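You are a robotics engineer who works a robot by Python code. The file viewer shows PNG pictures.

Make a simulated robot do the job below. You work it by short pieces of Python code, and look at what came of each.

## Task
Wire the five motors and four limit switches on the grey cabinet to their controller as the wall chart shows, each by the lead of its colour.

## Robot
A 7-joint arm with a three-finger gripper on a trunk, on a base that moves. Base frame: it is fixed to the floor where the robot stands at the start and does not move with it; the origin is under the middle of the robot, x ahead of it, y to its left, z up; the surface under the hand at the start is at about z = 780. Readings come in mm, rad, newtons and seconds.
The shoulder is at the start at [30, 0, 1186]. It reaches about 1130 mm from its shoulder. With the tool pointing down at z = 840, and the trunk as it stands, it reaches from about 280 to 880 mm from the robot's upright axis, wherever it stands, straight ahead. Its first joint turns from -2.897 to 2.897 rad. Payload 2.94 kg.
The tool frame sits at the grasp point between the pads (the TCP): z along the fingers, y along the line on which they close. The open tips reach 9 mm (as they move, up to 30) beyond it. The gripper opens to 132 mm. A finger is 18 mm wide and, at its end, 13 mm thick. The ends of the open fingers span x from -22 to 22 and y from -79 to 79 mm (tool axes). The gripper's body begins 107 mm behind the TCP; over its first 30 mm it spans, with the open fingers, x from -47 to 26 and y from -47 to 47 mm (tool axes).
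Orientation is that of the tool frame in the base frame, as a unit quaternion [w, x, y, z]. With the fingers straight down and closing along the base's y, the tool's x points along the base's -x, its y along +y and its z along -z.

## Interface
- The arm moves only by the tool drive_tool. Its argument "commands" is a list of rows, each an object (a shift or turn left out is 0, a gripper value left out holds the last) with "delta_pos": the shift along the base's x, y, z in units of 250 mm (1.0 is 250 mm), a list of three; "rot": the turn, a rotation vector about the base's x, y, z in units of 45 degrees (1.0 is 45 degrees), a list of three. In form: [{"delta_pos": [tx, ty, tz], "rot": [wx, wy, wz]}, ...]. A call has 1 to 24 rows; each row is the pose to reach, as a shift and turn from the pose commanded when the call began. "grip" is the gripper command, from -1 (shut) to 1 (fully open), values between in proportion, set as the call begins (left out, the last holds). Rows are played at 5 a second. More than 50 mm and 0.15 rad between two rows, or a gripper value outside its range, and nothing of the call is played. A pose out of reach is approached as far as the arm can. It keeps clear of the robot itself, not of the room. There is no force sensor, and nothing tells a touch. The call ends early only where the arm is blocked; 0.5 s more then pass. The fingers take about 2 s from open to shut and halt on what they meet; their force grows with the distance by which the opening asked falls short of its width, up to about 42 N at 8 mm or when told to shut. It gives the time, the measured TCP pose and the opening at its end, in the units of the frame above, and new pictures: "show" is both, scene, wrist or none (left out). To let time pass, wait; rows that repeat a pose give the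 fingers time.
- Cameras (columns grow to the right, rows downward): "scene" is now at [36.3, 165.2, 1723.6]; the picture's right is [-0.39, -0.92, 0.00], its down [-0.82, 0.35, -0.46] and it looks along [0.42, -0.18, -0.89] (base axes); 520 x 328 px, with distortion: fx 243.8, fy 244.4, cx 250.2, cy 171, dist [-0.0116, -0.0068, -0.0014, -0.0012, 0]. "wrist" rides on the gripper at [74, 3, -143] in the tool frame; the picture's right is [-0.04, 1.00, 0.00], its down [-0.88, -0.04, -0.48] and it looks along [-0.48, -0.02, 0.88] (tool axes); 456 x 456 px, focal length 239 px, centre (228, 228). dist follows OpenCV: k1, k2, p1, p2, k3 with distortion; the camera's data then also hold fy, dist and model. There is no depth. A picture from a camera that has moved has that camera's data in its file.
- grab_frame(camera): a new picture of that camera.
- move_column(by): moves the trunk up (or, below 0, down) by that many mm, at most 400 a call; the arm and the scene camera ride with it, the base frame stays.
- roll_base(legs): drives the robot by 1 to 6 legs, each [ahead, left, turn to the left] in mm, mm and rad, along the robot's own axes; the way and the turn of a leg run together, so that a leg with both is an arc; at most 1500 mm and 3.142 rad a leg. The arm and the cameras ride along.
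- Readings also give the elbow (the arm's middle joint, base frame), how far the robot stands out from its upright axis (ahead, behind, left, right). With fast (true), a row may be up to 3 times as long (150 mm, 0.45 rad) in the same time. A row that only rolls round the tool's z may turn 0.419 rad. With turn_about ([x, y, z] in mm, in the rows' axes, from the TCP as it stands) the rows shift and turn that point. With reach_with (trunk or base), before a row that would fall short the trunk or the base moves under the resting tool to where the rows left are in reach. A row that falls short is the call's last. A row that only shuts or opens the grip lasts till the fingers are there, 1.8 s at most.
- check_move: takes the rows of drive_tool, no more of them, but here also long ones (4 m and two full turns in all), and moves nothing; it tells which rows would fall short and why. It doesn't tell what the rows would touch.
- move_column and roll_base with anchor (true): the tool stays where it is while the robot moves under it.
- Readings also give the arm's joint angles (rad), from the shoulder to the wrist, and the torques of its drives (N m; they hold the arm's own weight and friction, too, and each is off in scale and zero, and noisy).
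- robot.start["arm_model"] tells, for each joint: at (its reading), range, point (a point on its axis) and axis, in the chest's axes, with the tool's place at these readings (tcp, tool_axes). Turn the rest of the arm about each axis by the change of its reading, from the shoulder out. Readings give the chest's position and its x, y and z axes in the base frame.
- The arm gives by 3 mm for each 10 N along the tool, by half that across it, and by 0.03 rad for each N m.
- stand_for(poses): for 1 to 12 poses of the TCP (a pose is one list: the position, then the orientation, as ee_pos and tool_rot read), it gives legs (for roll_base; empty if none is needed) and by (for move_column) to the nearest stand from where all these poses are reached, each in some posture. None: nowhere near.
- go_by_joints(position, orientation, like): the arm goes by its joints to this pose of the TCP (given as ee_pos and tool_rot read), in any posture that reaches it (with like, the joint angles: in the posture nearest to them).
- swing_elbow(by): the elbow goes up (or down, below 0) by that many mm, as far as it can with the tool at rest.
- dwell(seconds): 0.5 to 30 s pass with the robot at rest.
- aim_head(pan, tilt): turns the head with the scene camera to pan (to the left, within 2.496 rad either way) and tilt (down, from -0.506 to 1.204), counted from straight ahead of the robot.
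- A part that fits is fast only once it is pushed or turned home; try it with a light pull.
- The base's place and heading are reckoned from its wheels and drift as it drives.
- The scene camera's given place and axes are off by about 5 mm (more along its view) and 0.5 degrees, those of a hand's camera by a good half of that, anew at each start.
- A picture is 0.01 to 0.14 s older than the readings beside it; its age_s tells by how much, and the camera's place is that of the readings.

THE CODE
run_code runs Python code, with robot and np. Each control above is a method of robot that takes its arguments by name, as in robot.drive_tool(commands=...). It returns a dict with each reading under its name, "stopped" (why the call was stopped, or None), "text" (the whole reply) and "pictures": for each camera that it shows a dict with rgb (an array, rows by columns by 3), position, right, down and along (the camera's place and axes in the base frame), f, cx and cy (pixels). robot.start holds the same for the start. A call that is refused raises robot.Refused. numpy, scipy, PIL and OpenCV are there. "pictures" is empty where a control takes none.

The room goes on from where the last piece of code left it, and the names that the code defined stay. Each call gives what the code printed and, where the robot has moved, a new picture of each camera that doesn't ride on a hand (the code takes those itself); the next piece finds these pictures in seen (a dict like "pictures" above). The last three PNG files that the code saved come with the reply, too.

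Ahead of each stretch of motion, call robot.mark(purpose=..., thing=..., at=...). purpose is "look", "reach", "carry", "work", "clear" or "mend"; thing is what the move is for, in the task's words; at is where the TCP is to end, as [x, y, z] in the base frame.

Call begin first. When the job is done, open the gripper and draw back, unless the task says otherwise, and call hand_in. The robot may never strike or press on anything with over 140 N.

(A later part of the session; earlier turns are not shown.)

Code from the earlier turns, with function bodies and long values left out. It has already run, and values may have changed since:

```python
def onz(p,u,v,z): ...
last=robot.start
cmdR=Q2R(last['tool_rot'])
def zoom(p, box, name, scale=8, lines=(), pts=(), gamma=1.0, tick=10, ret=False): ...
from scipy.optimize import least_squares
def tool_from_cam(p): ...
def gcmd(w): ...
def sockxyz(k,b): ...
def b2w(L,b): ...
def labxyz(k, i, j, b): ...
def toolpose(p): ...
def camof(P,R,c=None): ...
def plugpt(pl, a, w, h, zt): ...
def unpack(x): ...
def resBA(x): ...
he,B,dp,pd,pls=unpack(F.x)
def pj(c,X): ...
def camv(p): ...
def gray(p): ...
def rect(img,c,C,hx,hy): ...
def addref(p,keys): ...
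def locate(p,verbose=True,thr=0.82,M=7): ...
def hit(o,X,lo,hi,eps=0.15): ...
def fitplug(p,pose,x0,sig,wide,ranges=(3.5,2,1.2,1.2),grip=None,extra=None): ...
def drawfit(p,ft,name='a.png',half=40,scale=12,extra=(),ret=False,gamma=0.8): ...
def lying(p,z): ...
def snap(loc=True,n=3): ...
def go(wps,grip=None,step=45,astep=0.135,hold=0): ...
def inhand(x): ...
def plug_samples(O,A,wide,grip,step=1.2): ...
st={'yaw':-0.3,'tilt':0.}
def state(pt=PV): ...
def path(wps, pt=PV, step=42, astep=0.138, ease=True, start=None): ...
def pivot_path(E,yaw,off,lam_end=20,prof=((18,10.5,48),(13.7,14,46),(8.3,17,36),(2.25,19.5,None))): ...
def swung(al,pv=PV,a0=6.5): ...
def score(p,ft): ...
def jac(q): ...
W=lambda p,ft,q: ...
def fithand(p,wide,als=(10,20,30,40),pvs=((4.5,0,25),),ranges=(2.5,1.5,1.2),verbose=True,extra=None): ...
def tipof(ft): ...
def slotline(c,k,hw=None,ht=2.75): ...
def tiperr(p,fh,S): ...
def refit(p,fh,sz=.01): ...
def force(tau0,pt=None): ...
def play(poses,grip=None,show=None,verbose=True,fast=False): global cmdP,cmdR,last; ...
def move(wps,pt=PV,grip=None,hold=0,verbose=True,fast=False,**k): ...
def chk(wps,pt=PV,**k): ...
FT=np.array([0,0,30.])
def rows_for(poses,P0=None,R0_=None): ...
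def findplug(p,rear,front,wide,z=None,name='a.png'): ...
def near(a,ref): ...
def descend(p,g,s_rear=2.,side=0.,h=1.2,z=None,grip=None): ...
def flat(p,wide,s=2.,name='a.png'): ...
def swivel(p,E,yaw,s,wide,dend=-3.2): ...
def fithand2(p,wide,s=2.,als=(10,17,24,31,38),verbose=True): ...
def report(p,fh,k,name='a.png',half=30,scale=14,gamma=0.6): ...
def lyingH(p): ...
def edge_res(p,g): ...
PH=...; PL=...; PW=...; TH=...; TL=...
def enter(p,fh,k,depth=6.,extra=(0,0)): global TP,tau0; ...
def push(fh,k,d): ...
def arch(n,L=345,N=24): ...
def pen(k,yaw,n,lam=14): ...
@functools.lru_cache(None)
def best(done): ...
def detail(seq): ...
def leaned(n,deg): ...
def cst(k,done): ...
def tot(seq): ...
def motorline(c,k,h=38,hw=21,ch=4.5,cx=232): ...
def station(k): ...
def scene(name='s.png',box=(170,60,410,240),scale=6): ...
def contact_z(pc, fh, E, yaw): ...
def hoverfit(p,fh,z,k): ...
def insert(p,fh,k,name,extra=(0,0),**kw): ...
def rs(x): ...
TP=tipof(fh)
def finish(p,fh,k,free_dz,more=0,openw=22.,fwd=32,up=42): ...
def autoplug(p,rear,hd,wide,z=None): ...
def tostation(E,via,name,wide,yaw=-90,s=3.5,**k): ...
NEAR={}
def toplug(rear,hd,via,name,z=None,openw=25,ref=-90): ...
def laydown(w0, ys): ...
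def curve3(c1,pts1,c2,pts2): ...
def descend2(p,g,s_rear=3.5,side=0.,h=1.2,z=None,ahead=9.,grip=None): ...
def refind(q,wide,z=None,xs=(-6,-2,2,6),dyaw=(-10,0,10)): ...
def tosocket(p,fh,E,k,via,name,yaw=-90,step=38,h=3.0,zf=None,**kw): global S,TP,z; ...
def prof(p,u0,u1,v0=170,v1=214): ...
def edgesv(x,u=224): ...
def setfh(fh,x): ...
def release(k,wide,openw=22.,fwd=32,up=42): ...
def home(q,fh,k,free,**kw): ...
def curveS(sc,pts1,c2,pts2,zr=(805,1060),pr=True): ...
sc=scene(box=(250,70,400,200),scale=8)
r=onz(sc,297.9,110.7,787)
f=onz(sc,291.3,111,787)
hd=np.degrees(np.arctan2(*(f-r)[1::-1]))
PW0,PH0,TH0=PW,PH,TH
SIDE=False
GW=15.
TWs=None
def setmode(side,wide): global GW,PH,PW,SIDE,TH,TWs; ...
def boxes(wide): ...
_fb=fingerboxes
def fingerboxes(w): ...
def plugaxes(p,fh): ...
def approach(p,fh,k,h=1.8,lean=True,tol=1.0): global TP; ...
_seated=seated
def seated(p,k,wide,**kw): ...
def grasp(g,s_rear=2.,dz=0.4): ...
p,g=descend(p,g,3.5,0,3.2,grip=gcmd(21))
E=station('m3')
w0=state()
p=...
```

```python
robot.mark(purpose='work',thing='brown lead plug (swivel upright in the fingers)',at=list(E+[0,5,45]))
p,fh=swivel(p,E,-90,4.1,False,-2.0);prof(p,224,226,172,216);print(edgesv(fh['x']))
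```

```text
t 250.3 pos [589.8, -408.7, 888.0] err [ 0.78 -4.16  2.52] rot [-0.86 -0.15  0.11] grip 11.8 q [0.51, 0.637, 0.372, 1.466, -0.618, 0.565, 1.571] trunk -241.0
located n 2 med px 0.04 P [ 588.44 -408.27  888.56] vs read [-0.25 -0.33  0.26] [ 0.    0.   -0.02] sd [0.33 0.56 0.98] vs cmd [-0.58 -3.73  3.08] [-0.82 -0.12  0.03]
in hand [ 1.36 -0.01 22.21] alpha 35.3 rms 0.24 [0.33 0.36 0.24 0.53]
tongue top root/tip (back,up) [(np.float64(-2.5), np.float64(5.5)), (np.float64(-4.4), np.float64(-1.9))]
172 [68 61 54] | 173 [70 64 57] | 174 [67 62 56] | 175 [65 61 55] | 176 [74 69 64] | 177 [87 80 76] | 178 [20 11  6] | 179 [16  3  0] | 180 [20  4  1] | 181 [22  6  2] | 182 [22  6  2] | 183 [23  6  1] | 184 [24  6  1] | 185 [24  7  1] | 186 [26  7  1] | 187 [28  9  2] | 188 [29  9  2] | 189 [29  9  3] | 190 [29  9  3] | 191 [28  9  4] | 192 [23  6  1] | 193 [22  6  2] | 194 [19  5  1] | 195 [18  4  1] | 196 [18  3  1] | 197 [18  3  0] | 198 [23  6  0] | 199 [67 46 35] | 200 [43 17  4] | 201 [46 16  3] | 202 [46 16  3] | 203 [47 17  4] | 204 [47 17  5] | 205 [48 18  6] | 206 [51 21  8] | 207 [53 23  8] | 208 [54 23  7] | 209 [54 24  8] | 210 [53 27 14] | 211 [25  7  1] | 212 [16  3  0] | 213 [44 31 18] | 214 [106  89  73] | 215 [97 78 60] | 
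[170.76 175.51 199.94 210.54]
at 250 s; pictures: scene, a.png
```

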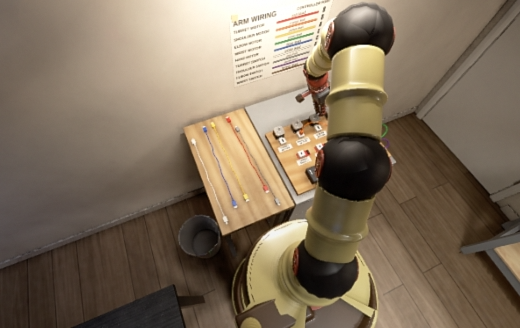

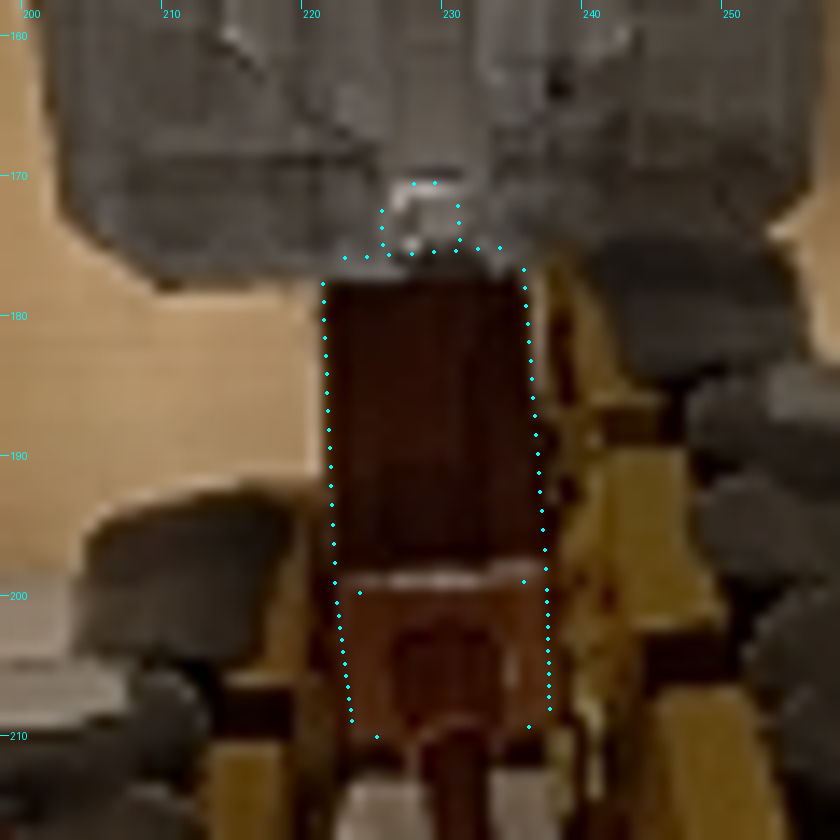

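```python
def edgefit(vs,z,u=225,x0=(2,22.),y=0.2):
    m=~np.isnan(np.array(vs,float));vs=np.array(vs,float)
    f=least_squares(lambda t:(edgesv([t[0],y,z,np.radians(t[1]),0,0],u)-vs)[m],x0);print('z',z,'x,alpha',f.x,'res',f.fun);return f.x
for zz in (21.5,22.5,23.5):
    t=edgefit([np.nan,177.5,199.0,210.7],zz);f_=setfh(fh,[t[0],0,zz,np.radians(t[1]),0,0])
    print([np.round(W(p,f_,q)-E,1) for q in ((PL,0,PH/2),(PL,0,TH/2),(PL+TL,0,TH/2))])
```

```text
z 21.5 x,alpha [ 1.54 28.04] res [-0.58 -0.19  0.83]
[array([-0.5,  4. ,  5.6]), array([-0.5,  0.3,  5.1]), array([-0.5,  1.2, -2.5])]
z 22.5 x,alpha [ 1.14 28.26] res [-0.51 -0.16  0.72]
[array([-0.5,  3.4,  4.9]), array([-0.5, -0.4,  4.4]), array([-0.5,  0.6, -3.2])]
z 23.5 x,alpha [ 0.75 28.48] res [-0.44 -0.13  0.62]
[array([-0.5,  2.7,  4.1]), array([-0.5, -1. ,  3.6]), array([-0.5, -0. , -4. ])]
at 250 s; pictures: none, as the robot has not moved
```

```python
move([state()+[0,2.6,0,0,0]],step=3,ease=False)
p=snap();prof(p,224,226,172,216);zoom(p,(200,160,260,220),'a.png',14,gamma=.6)
```

```text
t 250.7 pos [588.7, -405.5, 887.7] err [-0.32 -3.56  2.22] rot [-1.02  0.01  0.08] grip 11.8 q [0.506, 0.632, 0.375, 1.47, -0.625, 0.565, 1.581] trunk -241.0
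located n 2 med px 0.06 P [ 588.15 -405.53  888.18] vs read [-0.36 -0.31  0.55] [-0.01  0.02 -0.03] sd [0.33 0.58 0.99] vs cmd [-0.88 -3.59  2.7 ] [-0.92 -0.03  0.06]
172 [74 68 62] | 173 [71 66 60] | 174 [69 63 57] | 175 [65 59 53] | 176 [62 56 49] | 177 [65 60 54] | 178 [66 60 54] | 179 [48 41 37] | 180 [8 1 0] | 181 [10  2  0] | 182 [11  3  1] | 183 [11  3  1] | 184 [13  3  1] | 185 [14  3  2] | 186 [15  3  2] | 187 [17  4  2] | 188 [18  4  1] | 189 [19  5  2] | 190 [21  6  3] | 191 [20  6  3] | 192 [17  4  2] | 193 [14  3  2] | 194 [14  3  2] | 195 [13  3  1] | 196 [14  3  1] | 197 [14  1  0] | 198 [54 36 27] | 199 [73 49 36] | 200 [47 19  4] | 201 [49 19  4] | 202 [50 20  6] | 203 [50 21  8] | 204 [43 15  6] | 205 [48 19  6] | 206 [52 22  9] | 207 [56 26 11] | 208 [59 28 12] | 209 [62 31 14] | 210 [64 33 16] | 211 [57 32 18] | 212 [21  5  0] | 213 [14  3  0] | 214 [13  3  0] | 215 [61 46 31] |
at 251 s; pictures: scene, a.png
```

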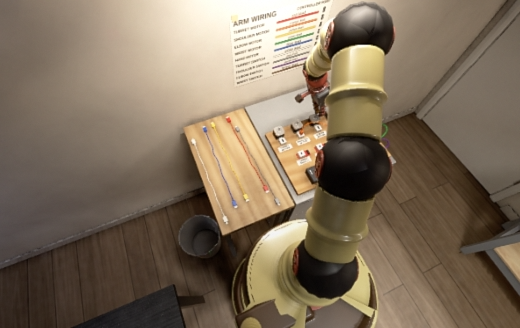

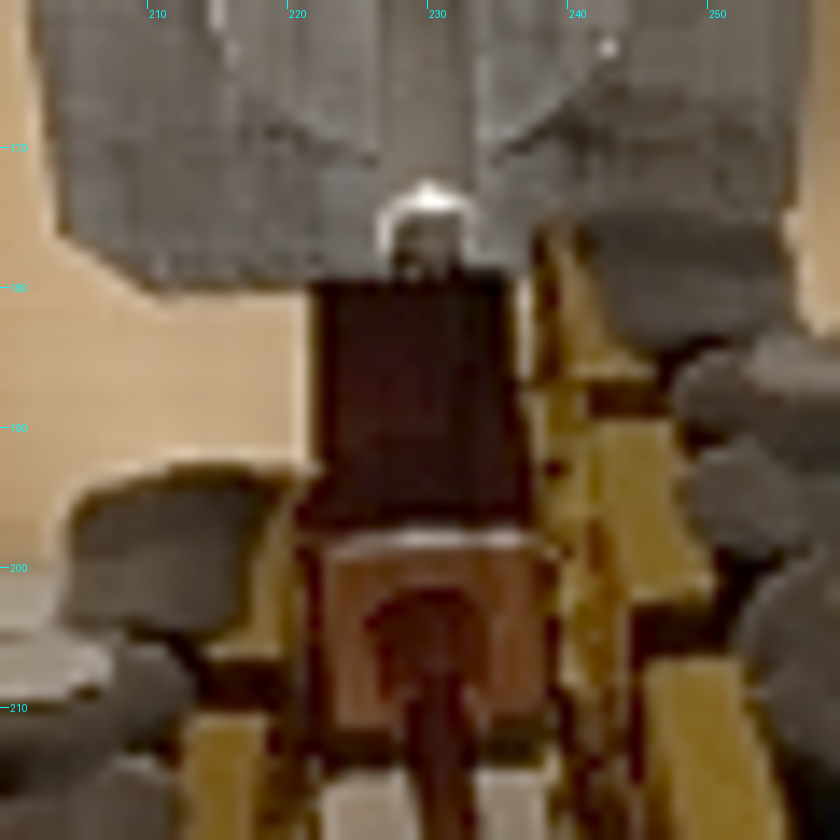

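```python
t=edgefit([np.nan,179.3,198.5,211.5],22.8);fh=setfh(fh,[t[0],0.1,22.8,np.radians(t[1]),0,0.02])
p,fh=tosocket(p,fh,E,'H',[(590,-425,930,-90),(570,-440,1035,-80),(490,-432,1055,-50),(400,-418,1010,-15),(352,-422,925,0)],'second brown plug to port H',yaw=0,zf=22.8,step=36)
sc=scene(box=(255,75,405,205),scale=9)
```

```text
z 22.8 x,alpha [ 0.88 22.14] res [-0.51 -0.29  0.86]
19 rows: every row is in reach
t 255.5 pos [351.0, -421.1, 893.2] err [-0.17  0.27  1.84] rot [-0.04 -0.06  0.13] grip 11.8 q [1.082, 0.237, 0.689, 1.761, 0.897, 0.419, -1.908] trunk -241.0
located n 27 med px 0.13 P [ 352.02 -421.44  893.68] vs read [ 1.59 -0.1  -0.41] [ 0.   0.1 -0.3] sd [0.09 0.08 0.09] vs cmd [ 0.86 -0.08  2.32] [-0.07  0.11 -0.29]
[(20.4, 1.1, 2.36), (20.6, 1.0, 2.37), (21.8, 0.8, 2.18), (23.6, 0.3, 2.23), (23.7, 0.3, 2.23)] -> [ 0.99  0.2  22.8 ] 20.6
H tip err [2.45 0.37 5.26] axis tilt [ 0.42 -0.35] yaw -0.3
at 255 s; pictures: scene, w.png, a.png, s.png
```

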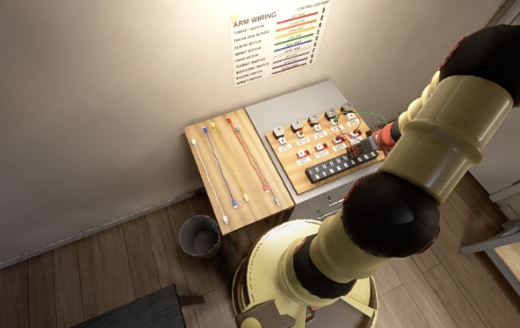

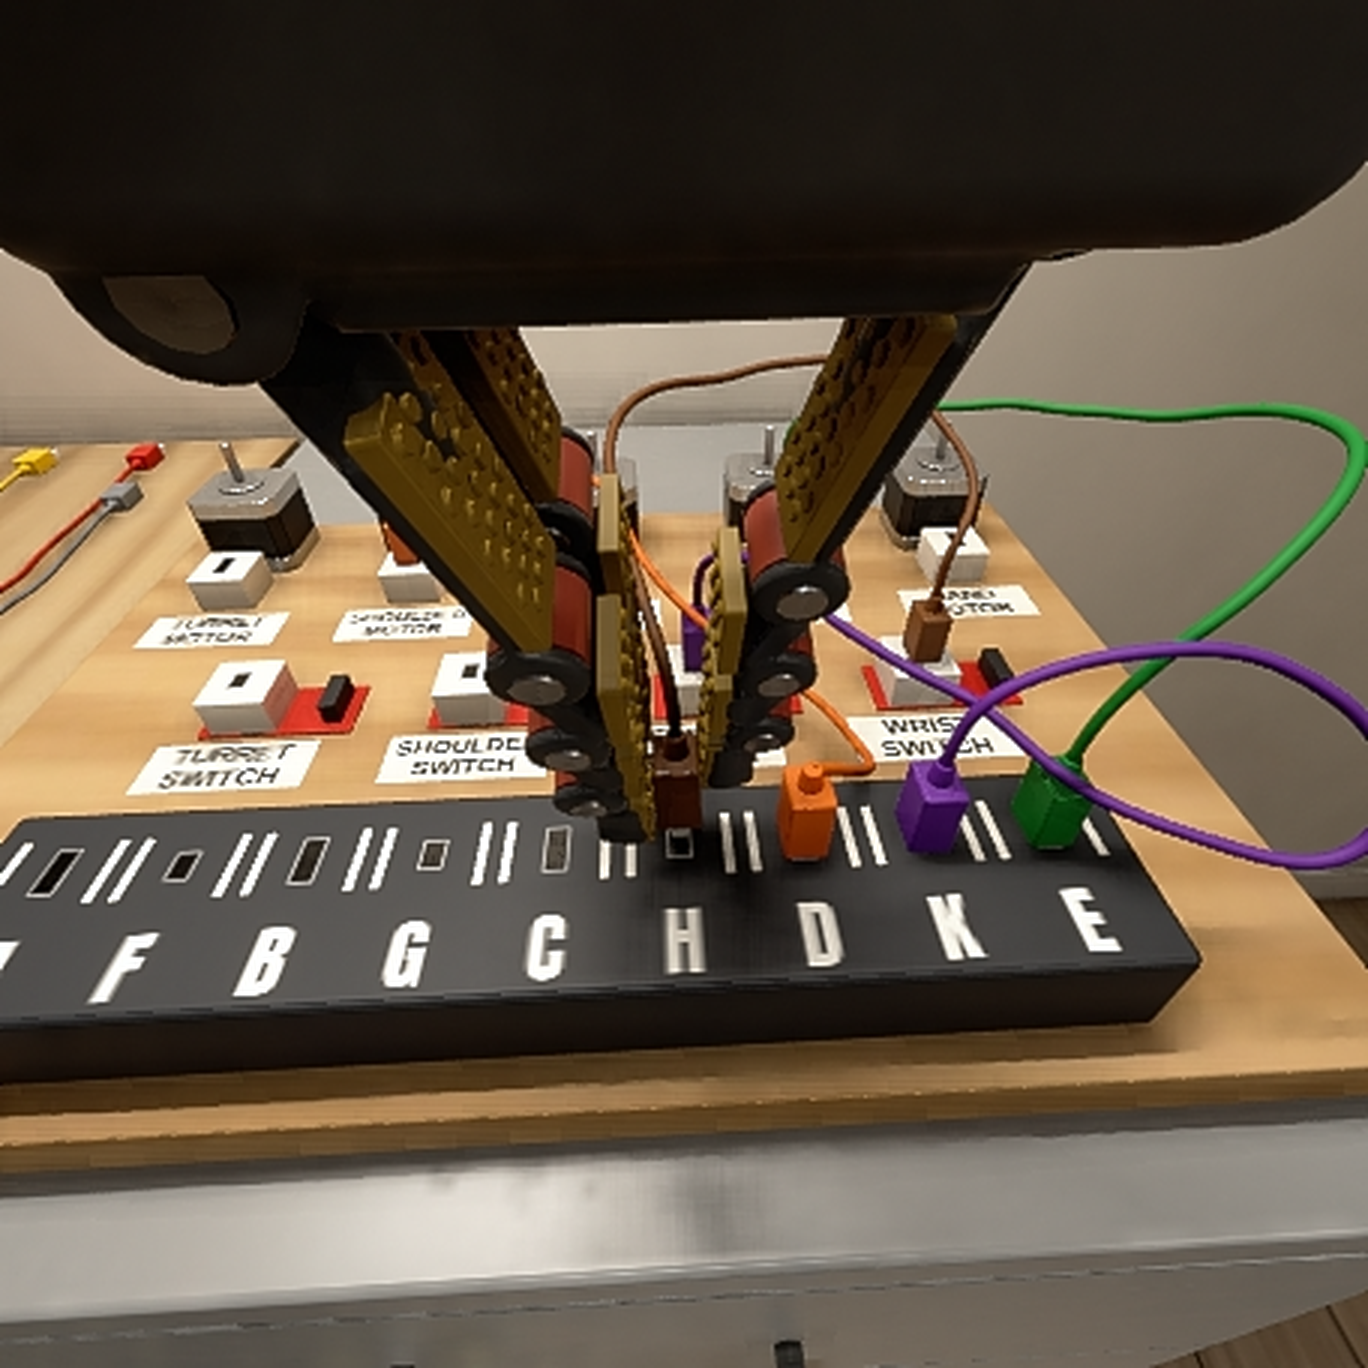

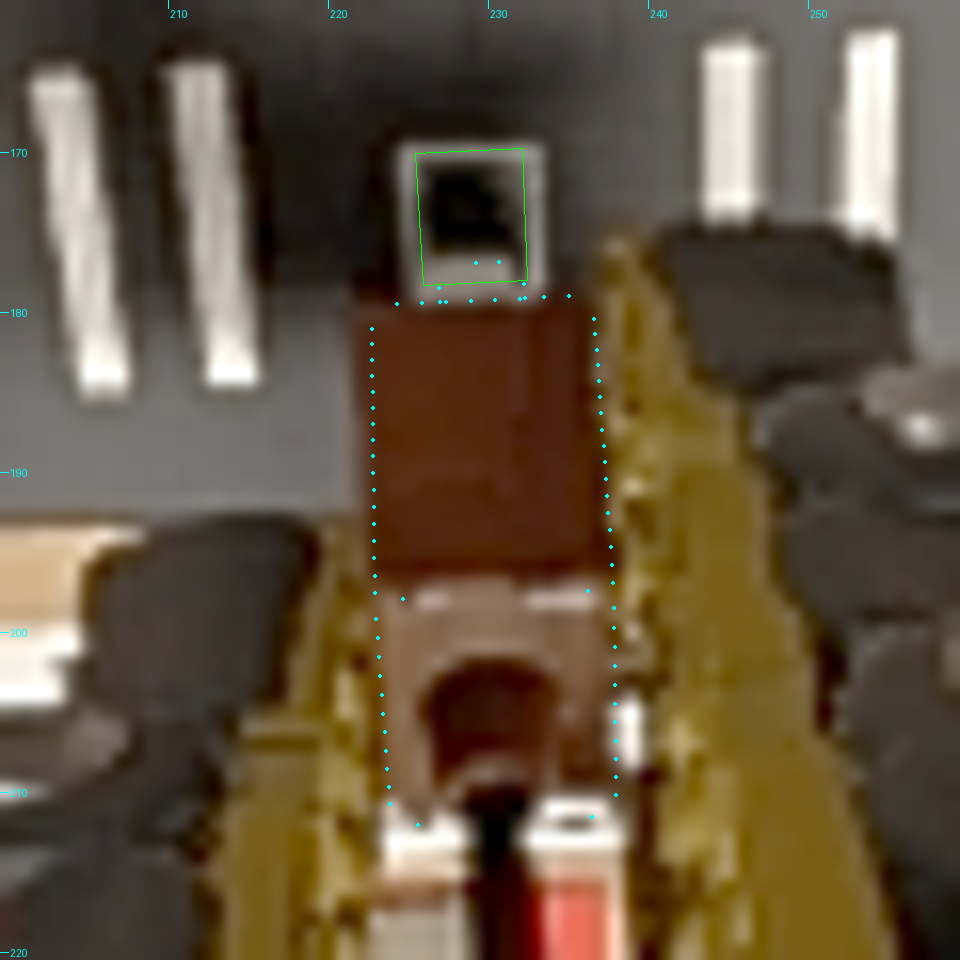

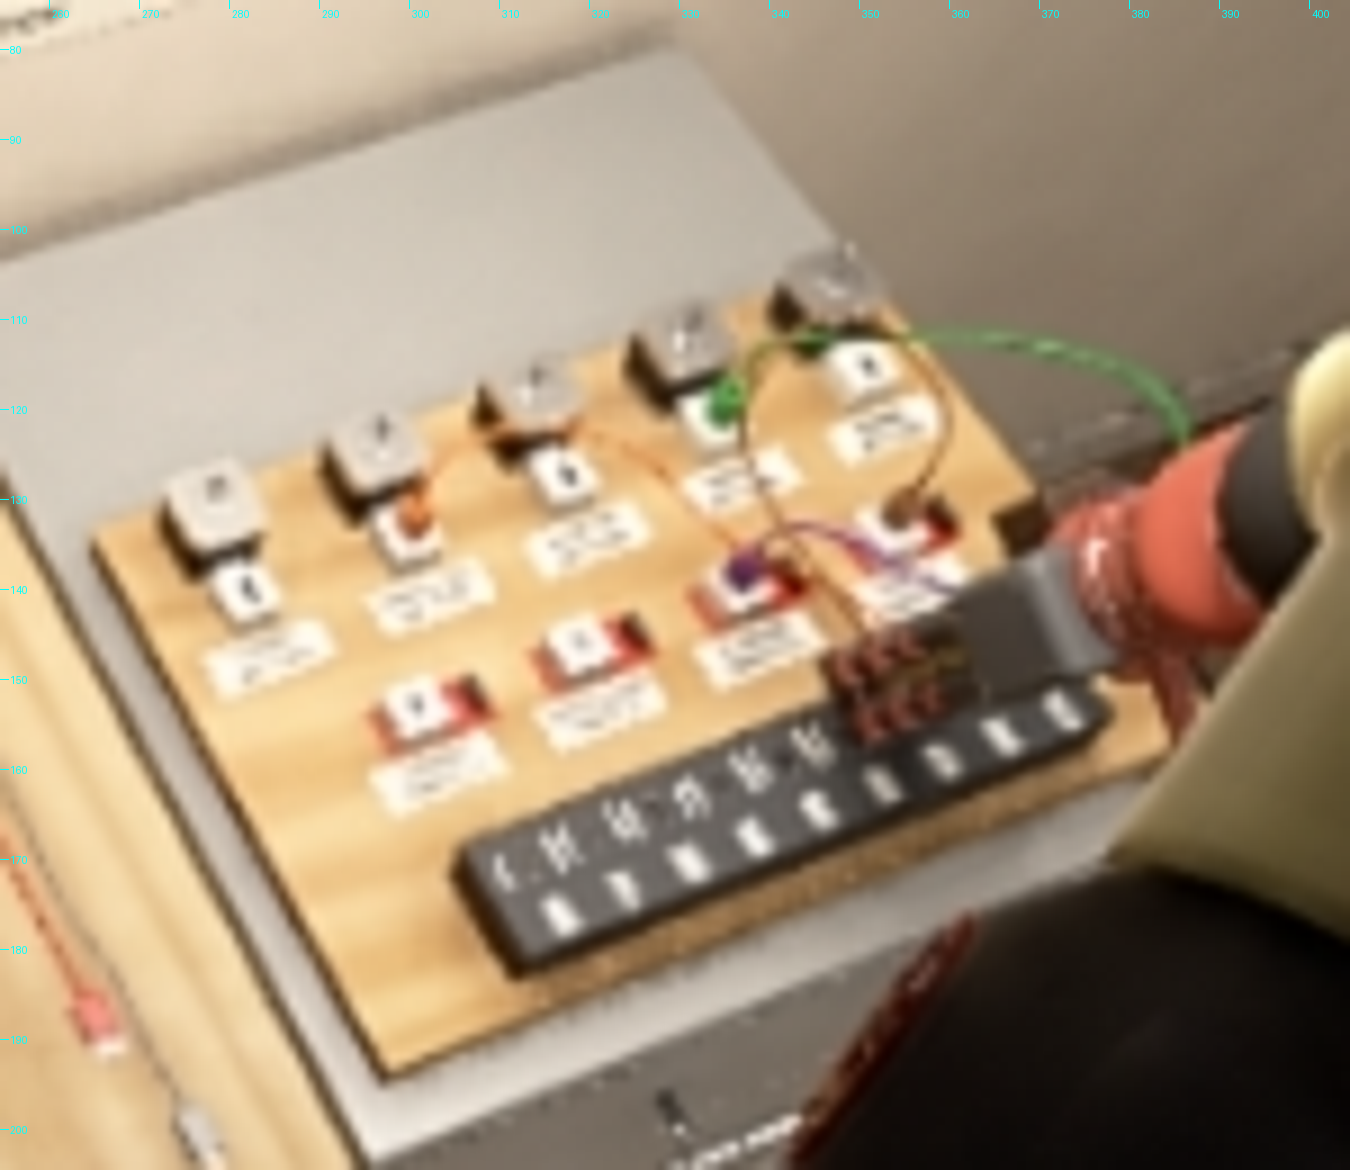

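```python
x_=fh['x'].copy();x_[1]-=.55;x_[3]=np.radians(21.3);x_[0]=.95;fh=setfh(fh,x_)
p=approach(p,fh,'H',h=1.7);report(p,fh,'H',half=22,scale=22);prof(p,227,230,168,184);print(edgesv(fh['x'],228.5))
```

```text
t 256.2 pos [348.5, -421.2, 889.9] err [-0.54 -0.01  2.11] rot [-0.04  0.16  0.13] grip 11.8 q [1.087, 0.237, 0.698, 1.758, 0.904, 0.419, -1.922] trunk -241.0
located n 28 med px 0.12 P [ 349.68 -421.62  890.15] vs read [ 1.18 -0.24  0.31] [0.17 0.05 0.02] sd [0.09 0.08 0.09] vs cmd [ 0.64 -0.43  2.36] [0.07 0.17 0.11]
H tip err [-0.27 -0.18  1.73] axis tilt [-0.33 -0.22] yaw 0.1
168 [13 11  9] | 169 [10  8  7] | 170 [4 2 1] | 171 [4 3 3] | 172 [4 3 3] | 173 [3 2 2] | 174 [3 1 0] | 175 [42 38 35] | 176 [10  6  1] | 177 [65 60 53] | 178 [88 81 73] | 179 [68 57 49] | 180 [23  6  1] | 181 [29  7  1] | 182 [33  9  2] | 183 [34 10  2] | 
[176.57 178.8  197.88 212.25]
at 256 s; pictures: scene, a.png
```

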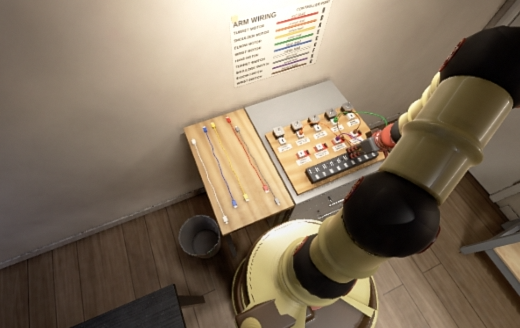

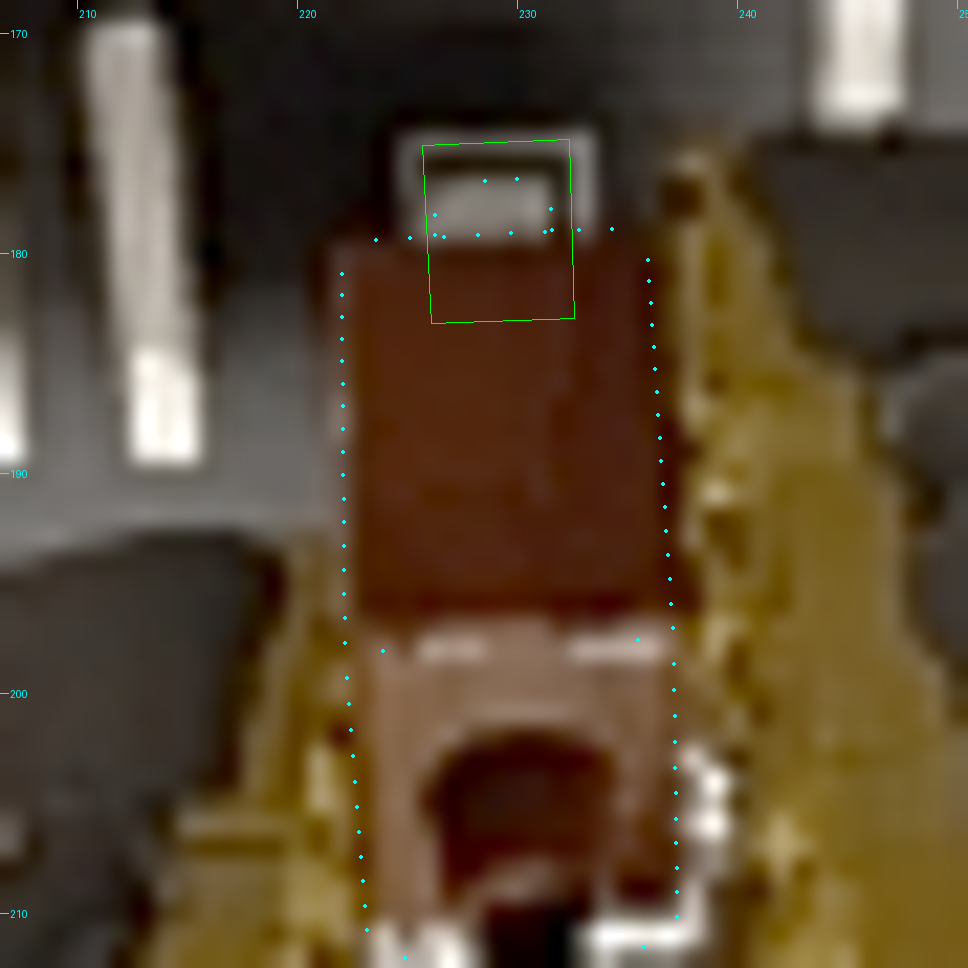

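```python
p,ok=insert(p,fh,'H','second brown plug into port H',extra=(0,0.1),openw=18);print(ok);sc=scene(box=(255,75,405,205),scale=9)
```

```text
located n 27 med px 0.13 P [ 349.82 -421.05  885.89] vs read [1.27 0.53 0.84] [ 0.12 -0.01  0.09] sd [0.09 0.08 0.09] vs cmd [ 0.5  -0.15  6.33] [-0.08 -0.05  0.08]
H tip err [ 0.06  0.25 -2.5 ] axis tilt [-0.11 -0.36] yaw 0.1
F [ 0.32 -0.26  9.45]
located n 27 med px 0.13 P [ 349.53 -421.55  881.02] vs read [1.28 0.6  0.12] [0.09 0.03 0.01] sd [0.08 0.07 0.08] vs cmd [ 0.22 -0.64 12.16] [ 0.1  -0.28  0.07]
H tip err [-0.01 -0.09 -7.34] axis tilt [ 0.12 -0.18] yaw 0.1
F [ 0.05  2.85 22.22]
located n 26 med px 0.15 P [ 349.81 -421.66  881.08] vs read [ 0.96 -0.49 -0.  ] [ 0.12 -0.02  0.02] sd [0.08 0.07 0.09] vs cmd [ 0.5  -0.76  0.92] [0.13 0.07 0.05]
H tip err [-0.05 -0.18 -7.33] axis tilt [-0.23 -0.16] yaw 0.1
F [ 0.7  -1.47 -2.98]
t 262.2 pos [309.3, -420.3, 923.1] err [-0.01  0.67  1.44] rot [-0.02  0.05  0.01] grip 18.7 q [1.164, 0.157, 0.679, 1.831, 0.838, 0.459, -1.923] trunk -249.0
located n 26 med px 0.09 P [ 308.96 -420.07  924.69] vs read [ 0.29 -0.62  0.89] [ 0.06  0.03 -0.01] sd [0.16 0.15 0.13] vs cmd [-0.35  0.9   3.03] [ 0.01  0.17 -0.02]
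H seat offset [0.01 0.16 0.35] tilt [-0.7  -1.09] sd [0.29 0.16 0.51] rms 0.18
True
at 262 s; pictures: scene, b.png, w.png, s.png
```

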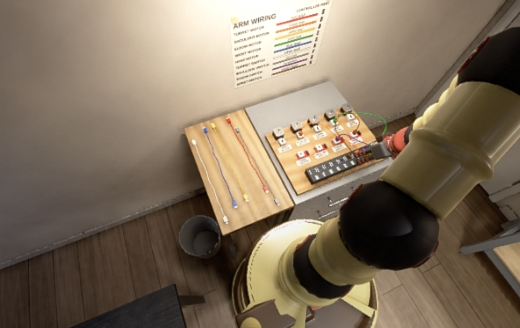

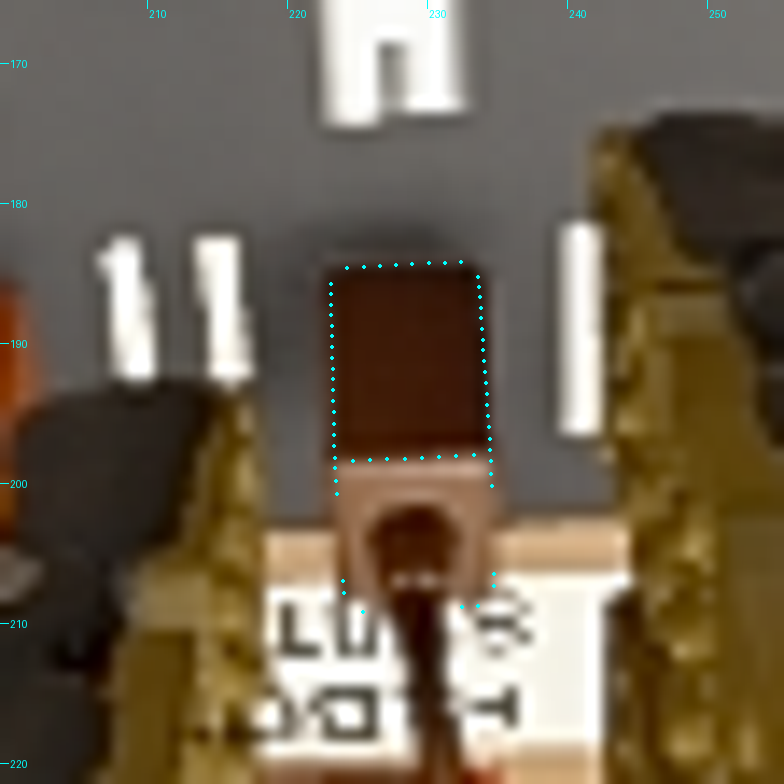

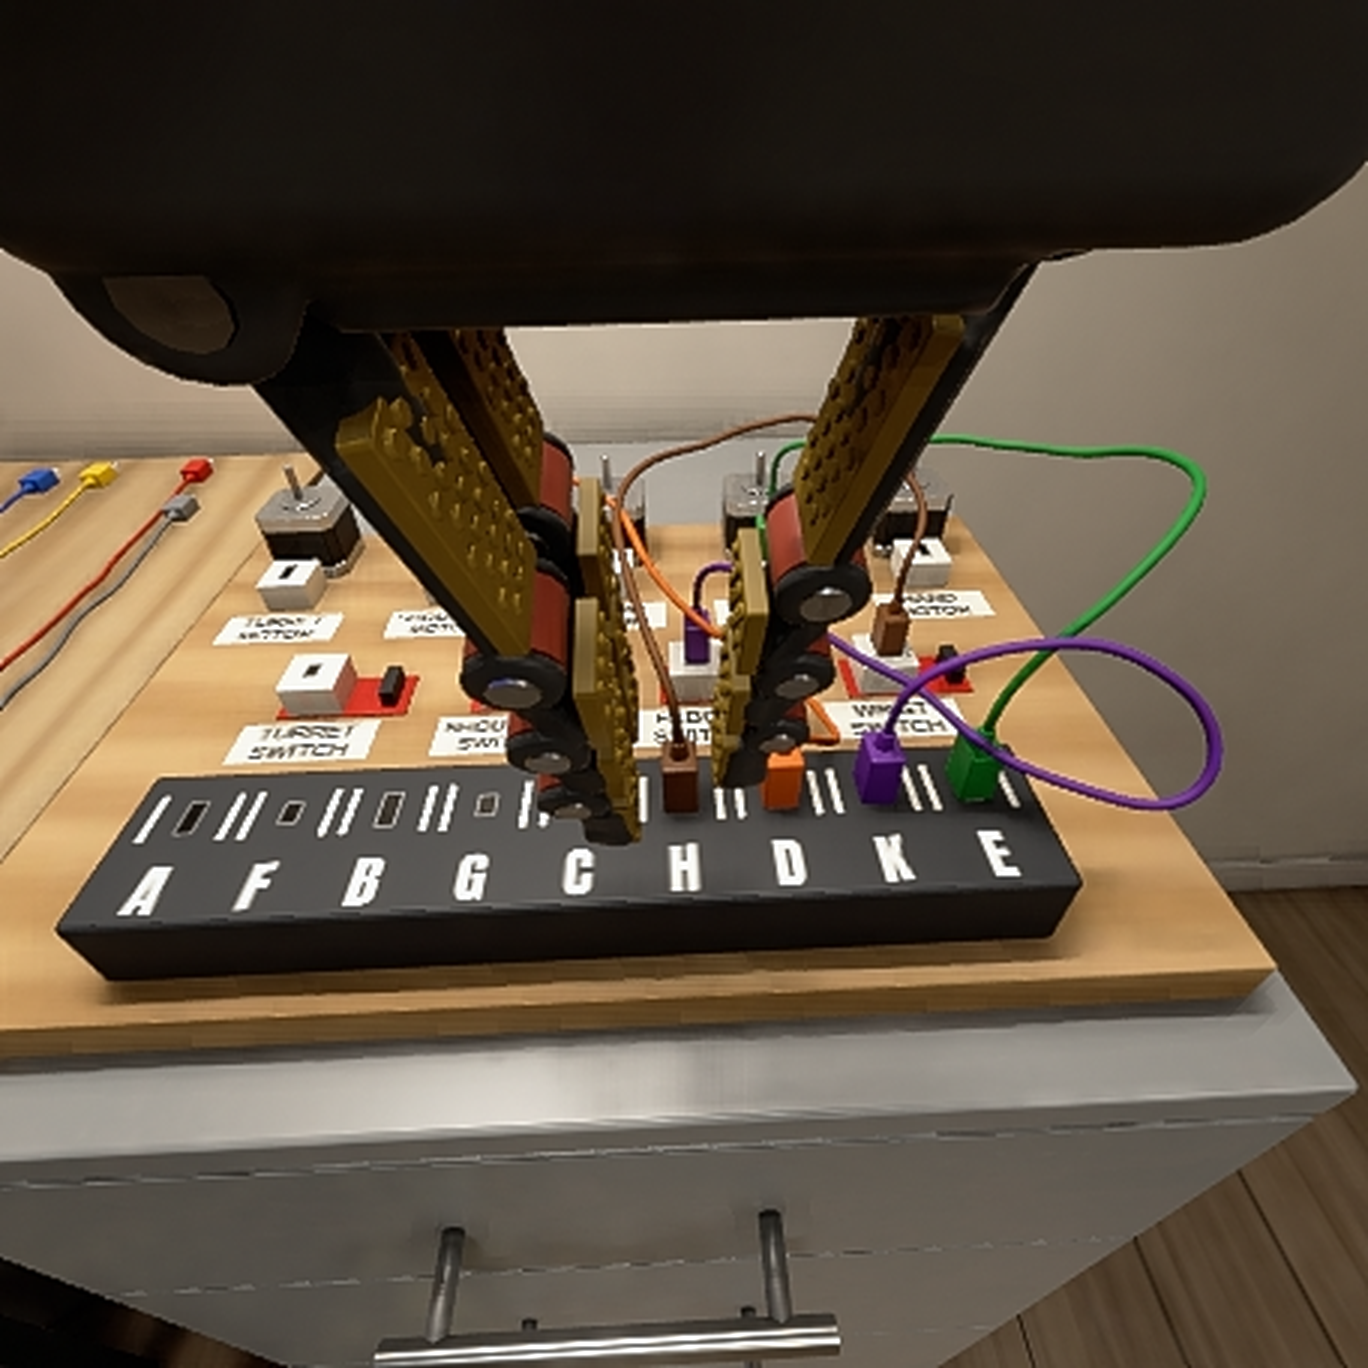

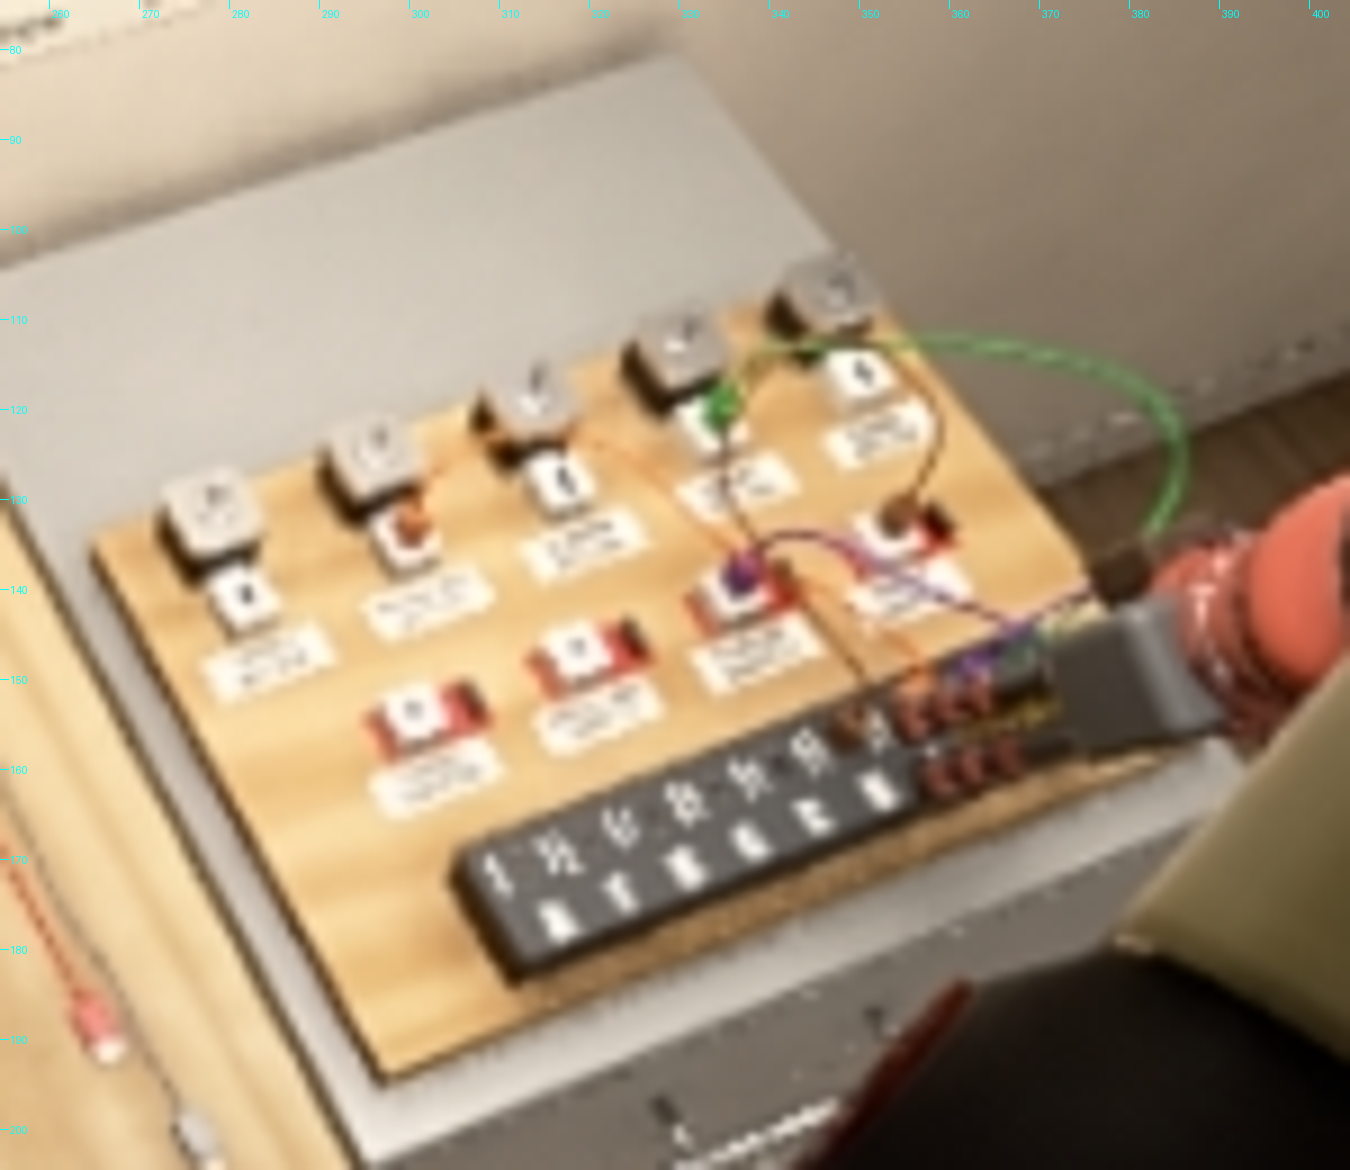

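```python
pH=p;scH=sc;cH=camv(pH);setmode(False,True)
print('green');GR=curveS(sc,[(336.5,116),(340,113.5),(345,112.8),(351,112.7),(357,112.4),(364,112.8),(371,114),(378,116.5),(383,120),(385.7,125),(385,130),(383,134)],cH,[(765,520),(775,465),(800,443),(870,440),(935,440),(1000,443),(1080,452),(1150,452),(1190,465),(1200,495),(1175,540),(1120,592),(1060,645),(1010,695),(990,730)],zr=(835,1000))
print('brown');BR=curveS(sc,[(349,148),(345,143),(340,136.5),(336,131),(334.7,125),(336,119),(340,114.5),(346,112.7),(351,113.3),(355,115.5),(358,120),(358.7,124),(357,128)],cH,[(678,735),(665,690),(640,620),(622,550),(620,505),(640,468),(690,447),(740,428),(790,418),(815,420),(860,432),(895,455),(915,485),(922,515),(910,560),(897,600)],zr=(835,1000))
print('orange');OR=curveS(sc,[(303,127),(308,123.3),(314,122.3),(320,123.3),(326,126.5),(331,131.5),(335,135)],cH,[(575,480),(610,500),(625,525),(645,570),(680,608),(720,635)],zr=(825,950))
```

```text
green
(336.5, 116) [ 545. -476.  865.] 0.1
(340, 113.5) [ 539. -483.  885.] 0.2
(345, 112.8) [ 528. -499.  894.] 0.2
(351, 112.7) [ 515. -519.  900.] 0.2
(357, 112.4) [ 504. -541.  904.] 0.1
(364, 112.8) [ 488. -564.  908.] 0.1
(371, 114) [ 468. -584.  912.] 0.3
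(378, 116.5) [ 440. -593.  923.] 0.1
(383, 120) [ 418. -604.  920.] 0.1
(385.7, 125) [ 386. -585.  934.] 5.9
(385, 130) [ 365. -563.  938.] 0.1
(383, 134) [ 356. -552.  929.] 0.2
brown
(349, 148) [ 368. -414.  892.] 0.2
(345, 143) [ 393. -409.  898.] 0.3
(340, 136.5) [ 425. -403.  903.] 0.2
(336, 131) [ 455. -404.  903.] 0.2
(334.7, 125) [ 483. -413.  906.] 0.3
(336, 119) [ 509. -437.  904.] 0.1
(340, 114.5) [ 521. -464.  906.] 0.2
(346, 112.7) [ 518. -492.  908.] 0.1
(351, 113.3) [ 541. -558.  850.] 0.0
(355, 115.5) [ 494. -524.  902.] 1.5
(358, 120) [ 468. -521.  903.] 0.0
(358.7, 124) [ 431. -483.  938.] 0.1
(357, 128) [ 452. -522.  866.] 0.2
orange
(303, 127) [ 574. -330.  825.] 27.7
(308, 123.3) [ 575. -354.  838.] 13.4
(314, 122.3) [ 578. -390.  825.] 3.6
(320, 123.3) [ 536. -385.  868.] 0.0
(326, 126.5) [ 503. -391.  882.] 0.0
(331, 131.5) [ 479. -406.  869.] 0.1
(335, 135) [ 456. -410.  871.] 0.0
at 262 s; pictures: none, as the robot has not moved
```

```python
w0=state(FT);print(w0)
p=toplug(NEAR['blue'][:2],180,[(316,-330,902,0,15),(345,-110,880,0,4),(380,62,842,0,0)],'near plug of the blue lead',ref=0)
g=autoplug(p,NEAR['blue'][:2],180,True)
```

```text
[ 320.13 -420.96  893.68    0.1    21.14]
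14 rows: every row is in reach
t 266.1 pos [384.9, 89.8, 845.9] err [-0.5 -0.5  2.7] rot [ 0.   -0.23 -0.11] grip 25.3 q [-0.246, 0.325, 0.489, 2.189, 0.005, 0.134, 0.243] trunk -249.0
no board patches; P [385.56  90.21 846.21] vs cmd [ 0.16 -0.09  3.01]
plug rear [381.91  90.56] heading 179.3 dz -0.1 rms 0.30 98
at 266 s; pictures: scene, w.png, a.png
```

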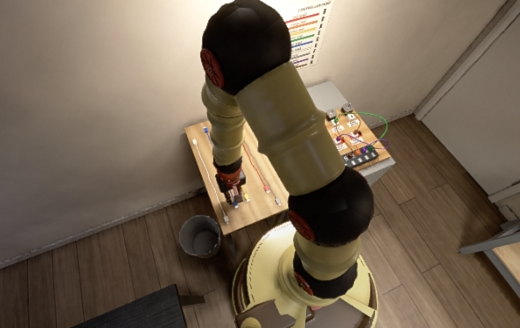

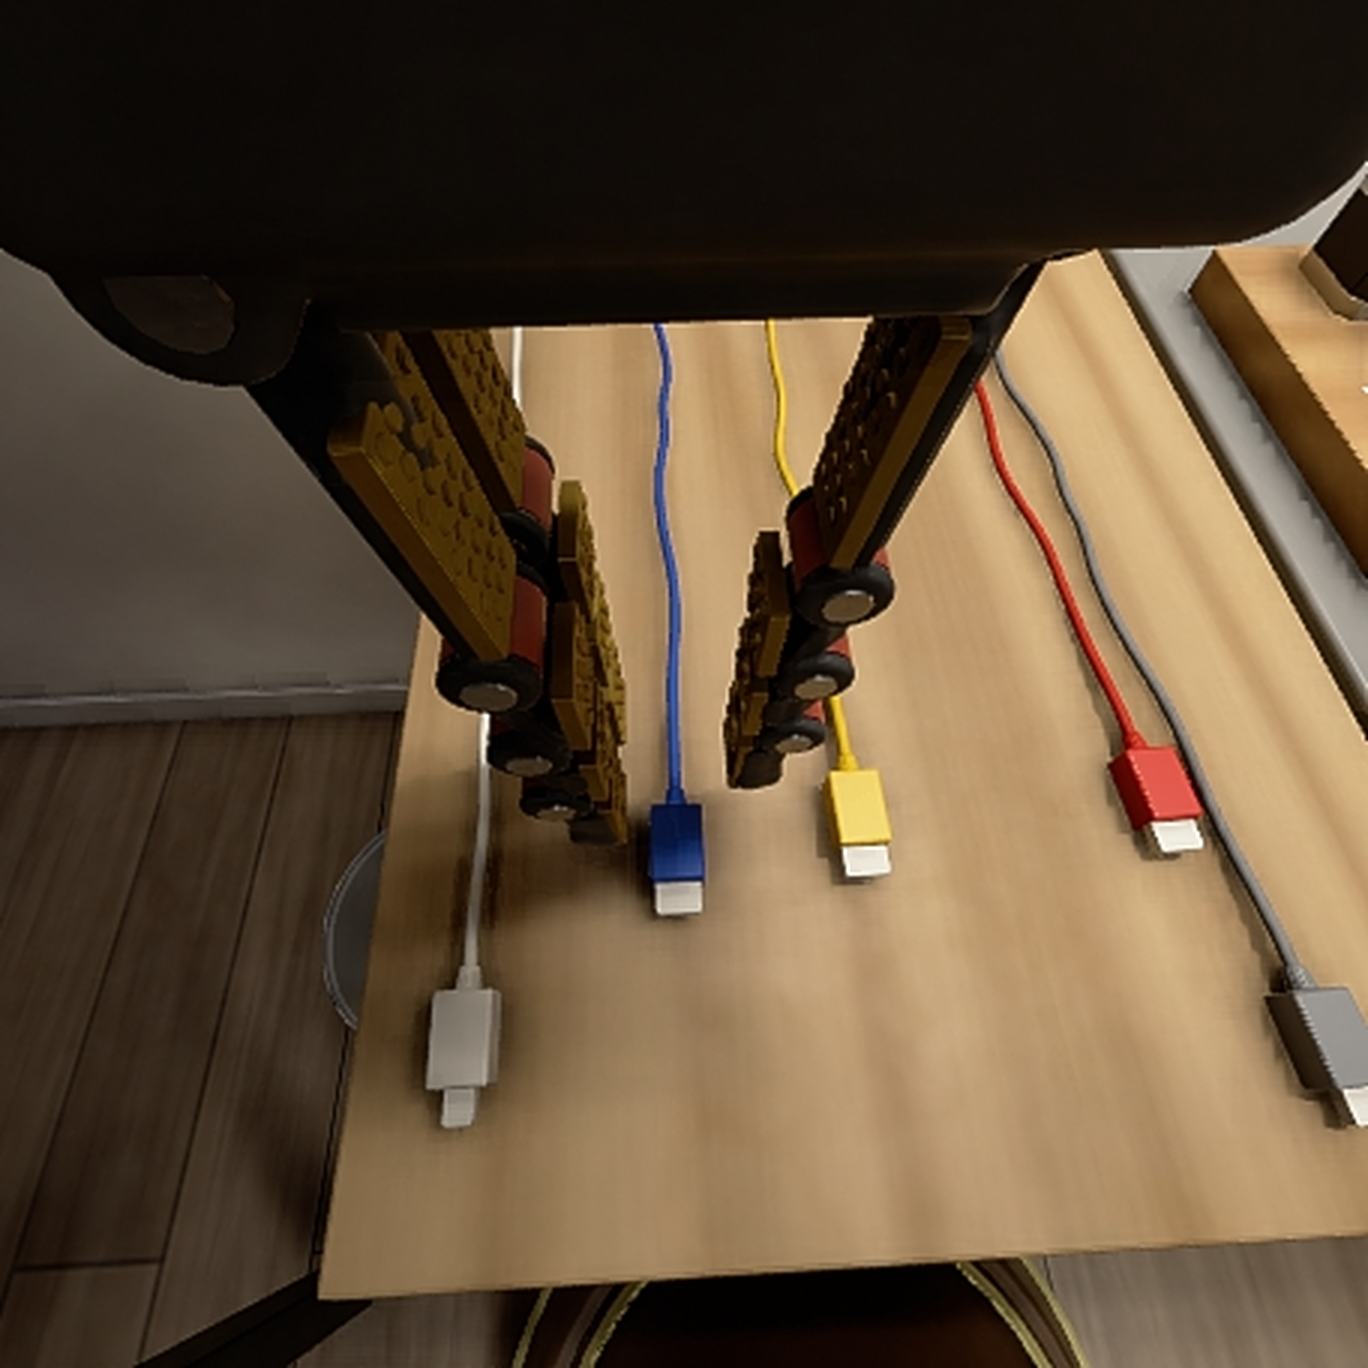

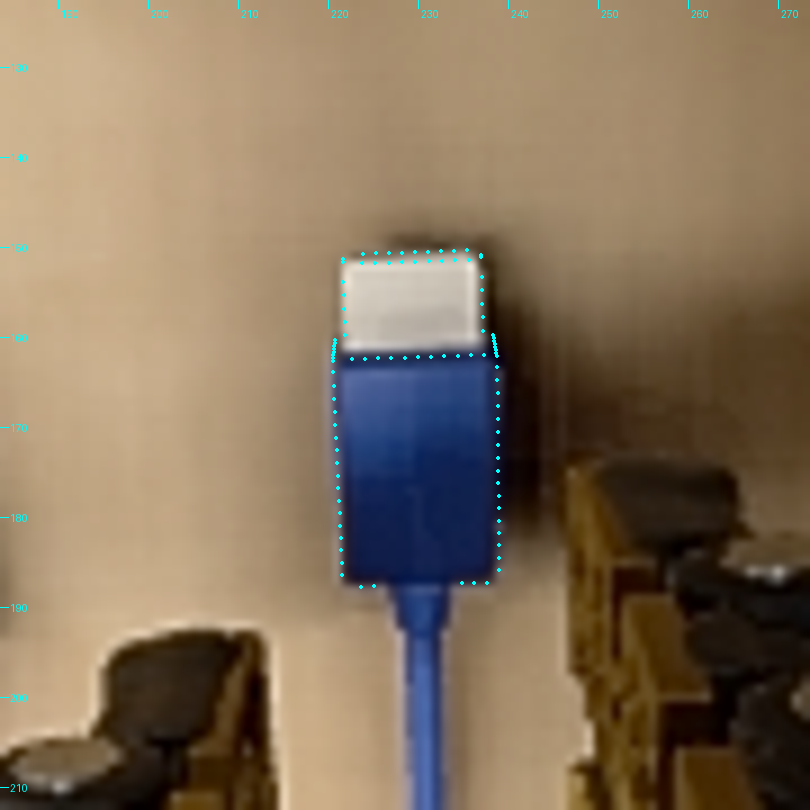

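```python
p,g=descend(p,g,3.5,0,1.6)
assert g['rms']<.45 and abs(g['O'][0]-3.5)<3
grasp(g,3.5);assert 13.5<last['grip_width']<16
w0=state();wp=[w0+[5,0,40,0,0],(w0[0]+108,w0[1]-4,1000,0,0),(615,w0[1]-12,1160,0,0),(660,10,1200,0,0),(668,-130,1200,0,0),(674,-275,1188,0,0)]
E=station('m3')
if chk(wp):
    robot.mark(purpose='carry',thing='blue lead',at=[590,-422,873])
    move(wp)
    p,fh=tostation(E,[(684,-292,1175,0,0),(690,-300,1150,0,0),(668,-332,1100,-8,0),(642,-392,1022,-45,12),(607,-434,945,-82,36)],'blue lead',True,step=26)
    sc=scene(box=(230,70,380,190),scale=8)
```

```text
t 267.4 pos [385.4, 91.5, 811.4] err [0.21 0.91 1.61] rot [-0.   -0.11  0.05] grip 25.3 q [-0.25, 0.398, 0.531, 2.142, -0.005, 0.065, 0.265] trunk -249.0
no board patches; P [384.38  91.76 811.08] vs cmd [-0.8   1.16  1.28]
in tool [ 4.17 -0.88 23.88] yaw err -0.7 rms 0.27 tip height -0.1 [-0.87, -22.77, -15.6, -1.67, 0.12, 0.11, -0.11]
t 269.1 pos [384.4, 89.0, 812.4] err [-0.78 -0.71  2.21] rot [-0.23  0.12 -0.06] grip 15.2 q [-0.248, 0.396, 0.529, 2.143, -0.021, 0.072, 0.281] trunk -249.0
21 rows: every row is in reach
t 274.5 pos [681.5, -273.3, 1214.2] err [1.  1.7 1.5] rot [ 0.   -0.11  0.  ] grip 15.2 q [0.401, 0.597, -0.003, 1.183, 0.002, 1.358, -0.401] trunk -249.0
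17 rows: every row is in reach
t 279.7 pos [588.6, -420.8, 872.9] err [-1.92  0.52  0.96] rot [ 0.2  -0.02 -0.26] grip 15.2 q [0.382, 0.627, 0.675, 1.33, -1.449, 0.764, 2.438] trunk -249.0
located n 2 med px 0.14 P [ 587.83 -420.95  874.02] vs read [-0.16 -0.43  0.5 ] [-0.01 -0.02 -0.01] sd [0.33 0.66 0.55] vs cmd [-2.7   0.36  2.08] [ 0.23 -0.07 -0.19]
in hand [ 3.96  0.73 24.54] 89.3 rms 0.23
pivot at [ -1.22 -26.55  11.02]
at 281 s; pictures: scene, w.png, a.png, s.png
```

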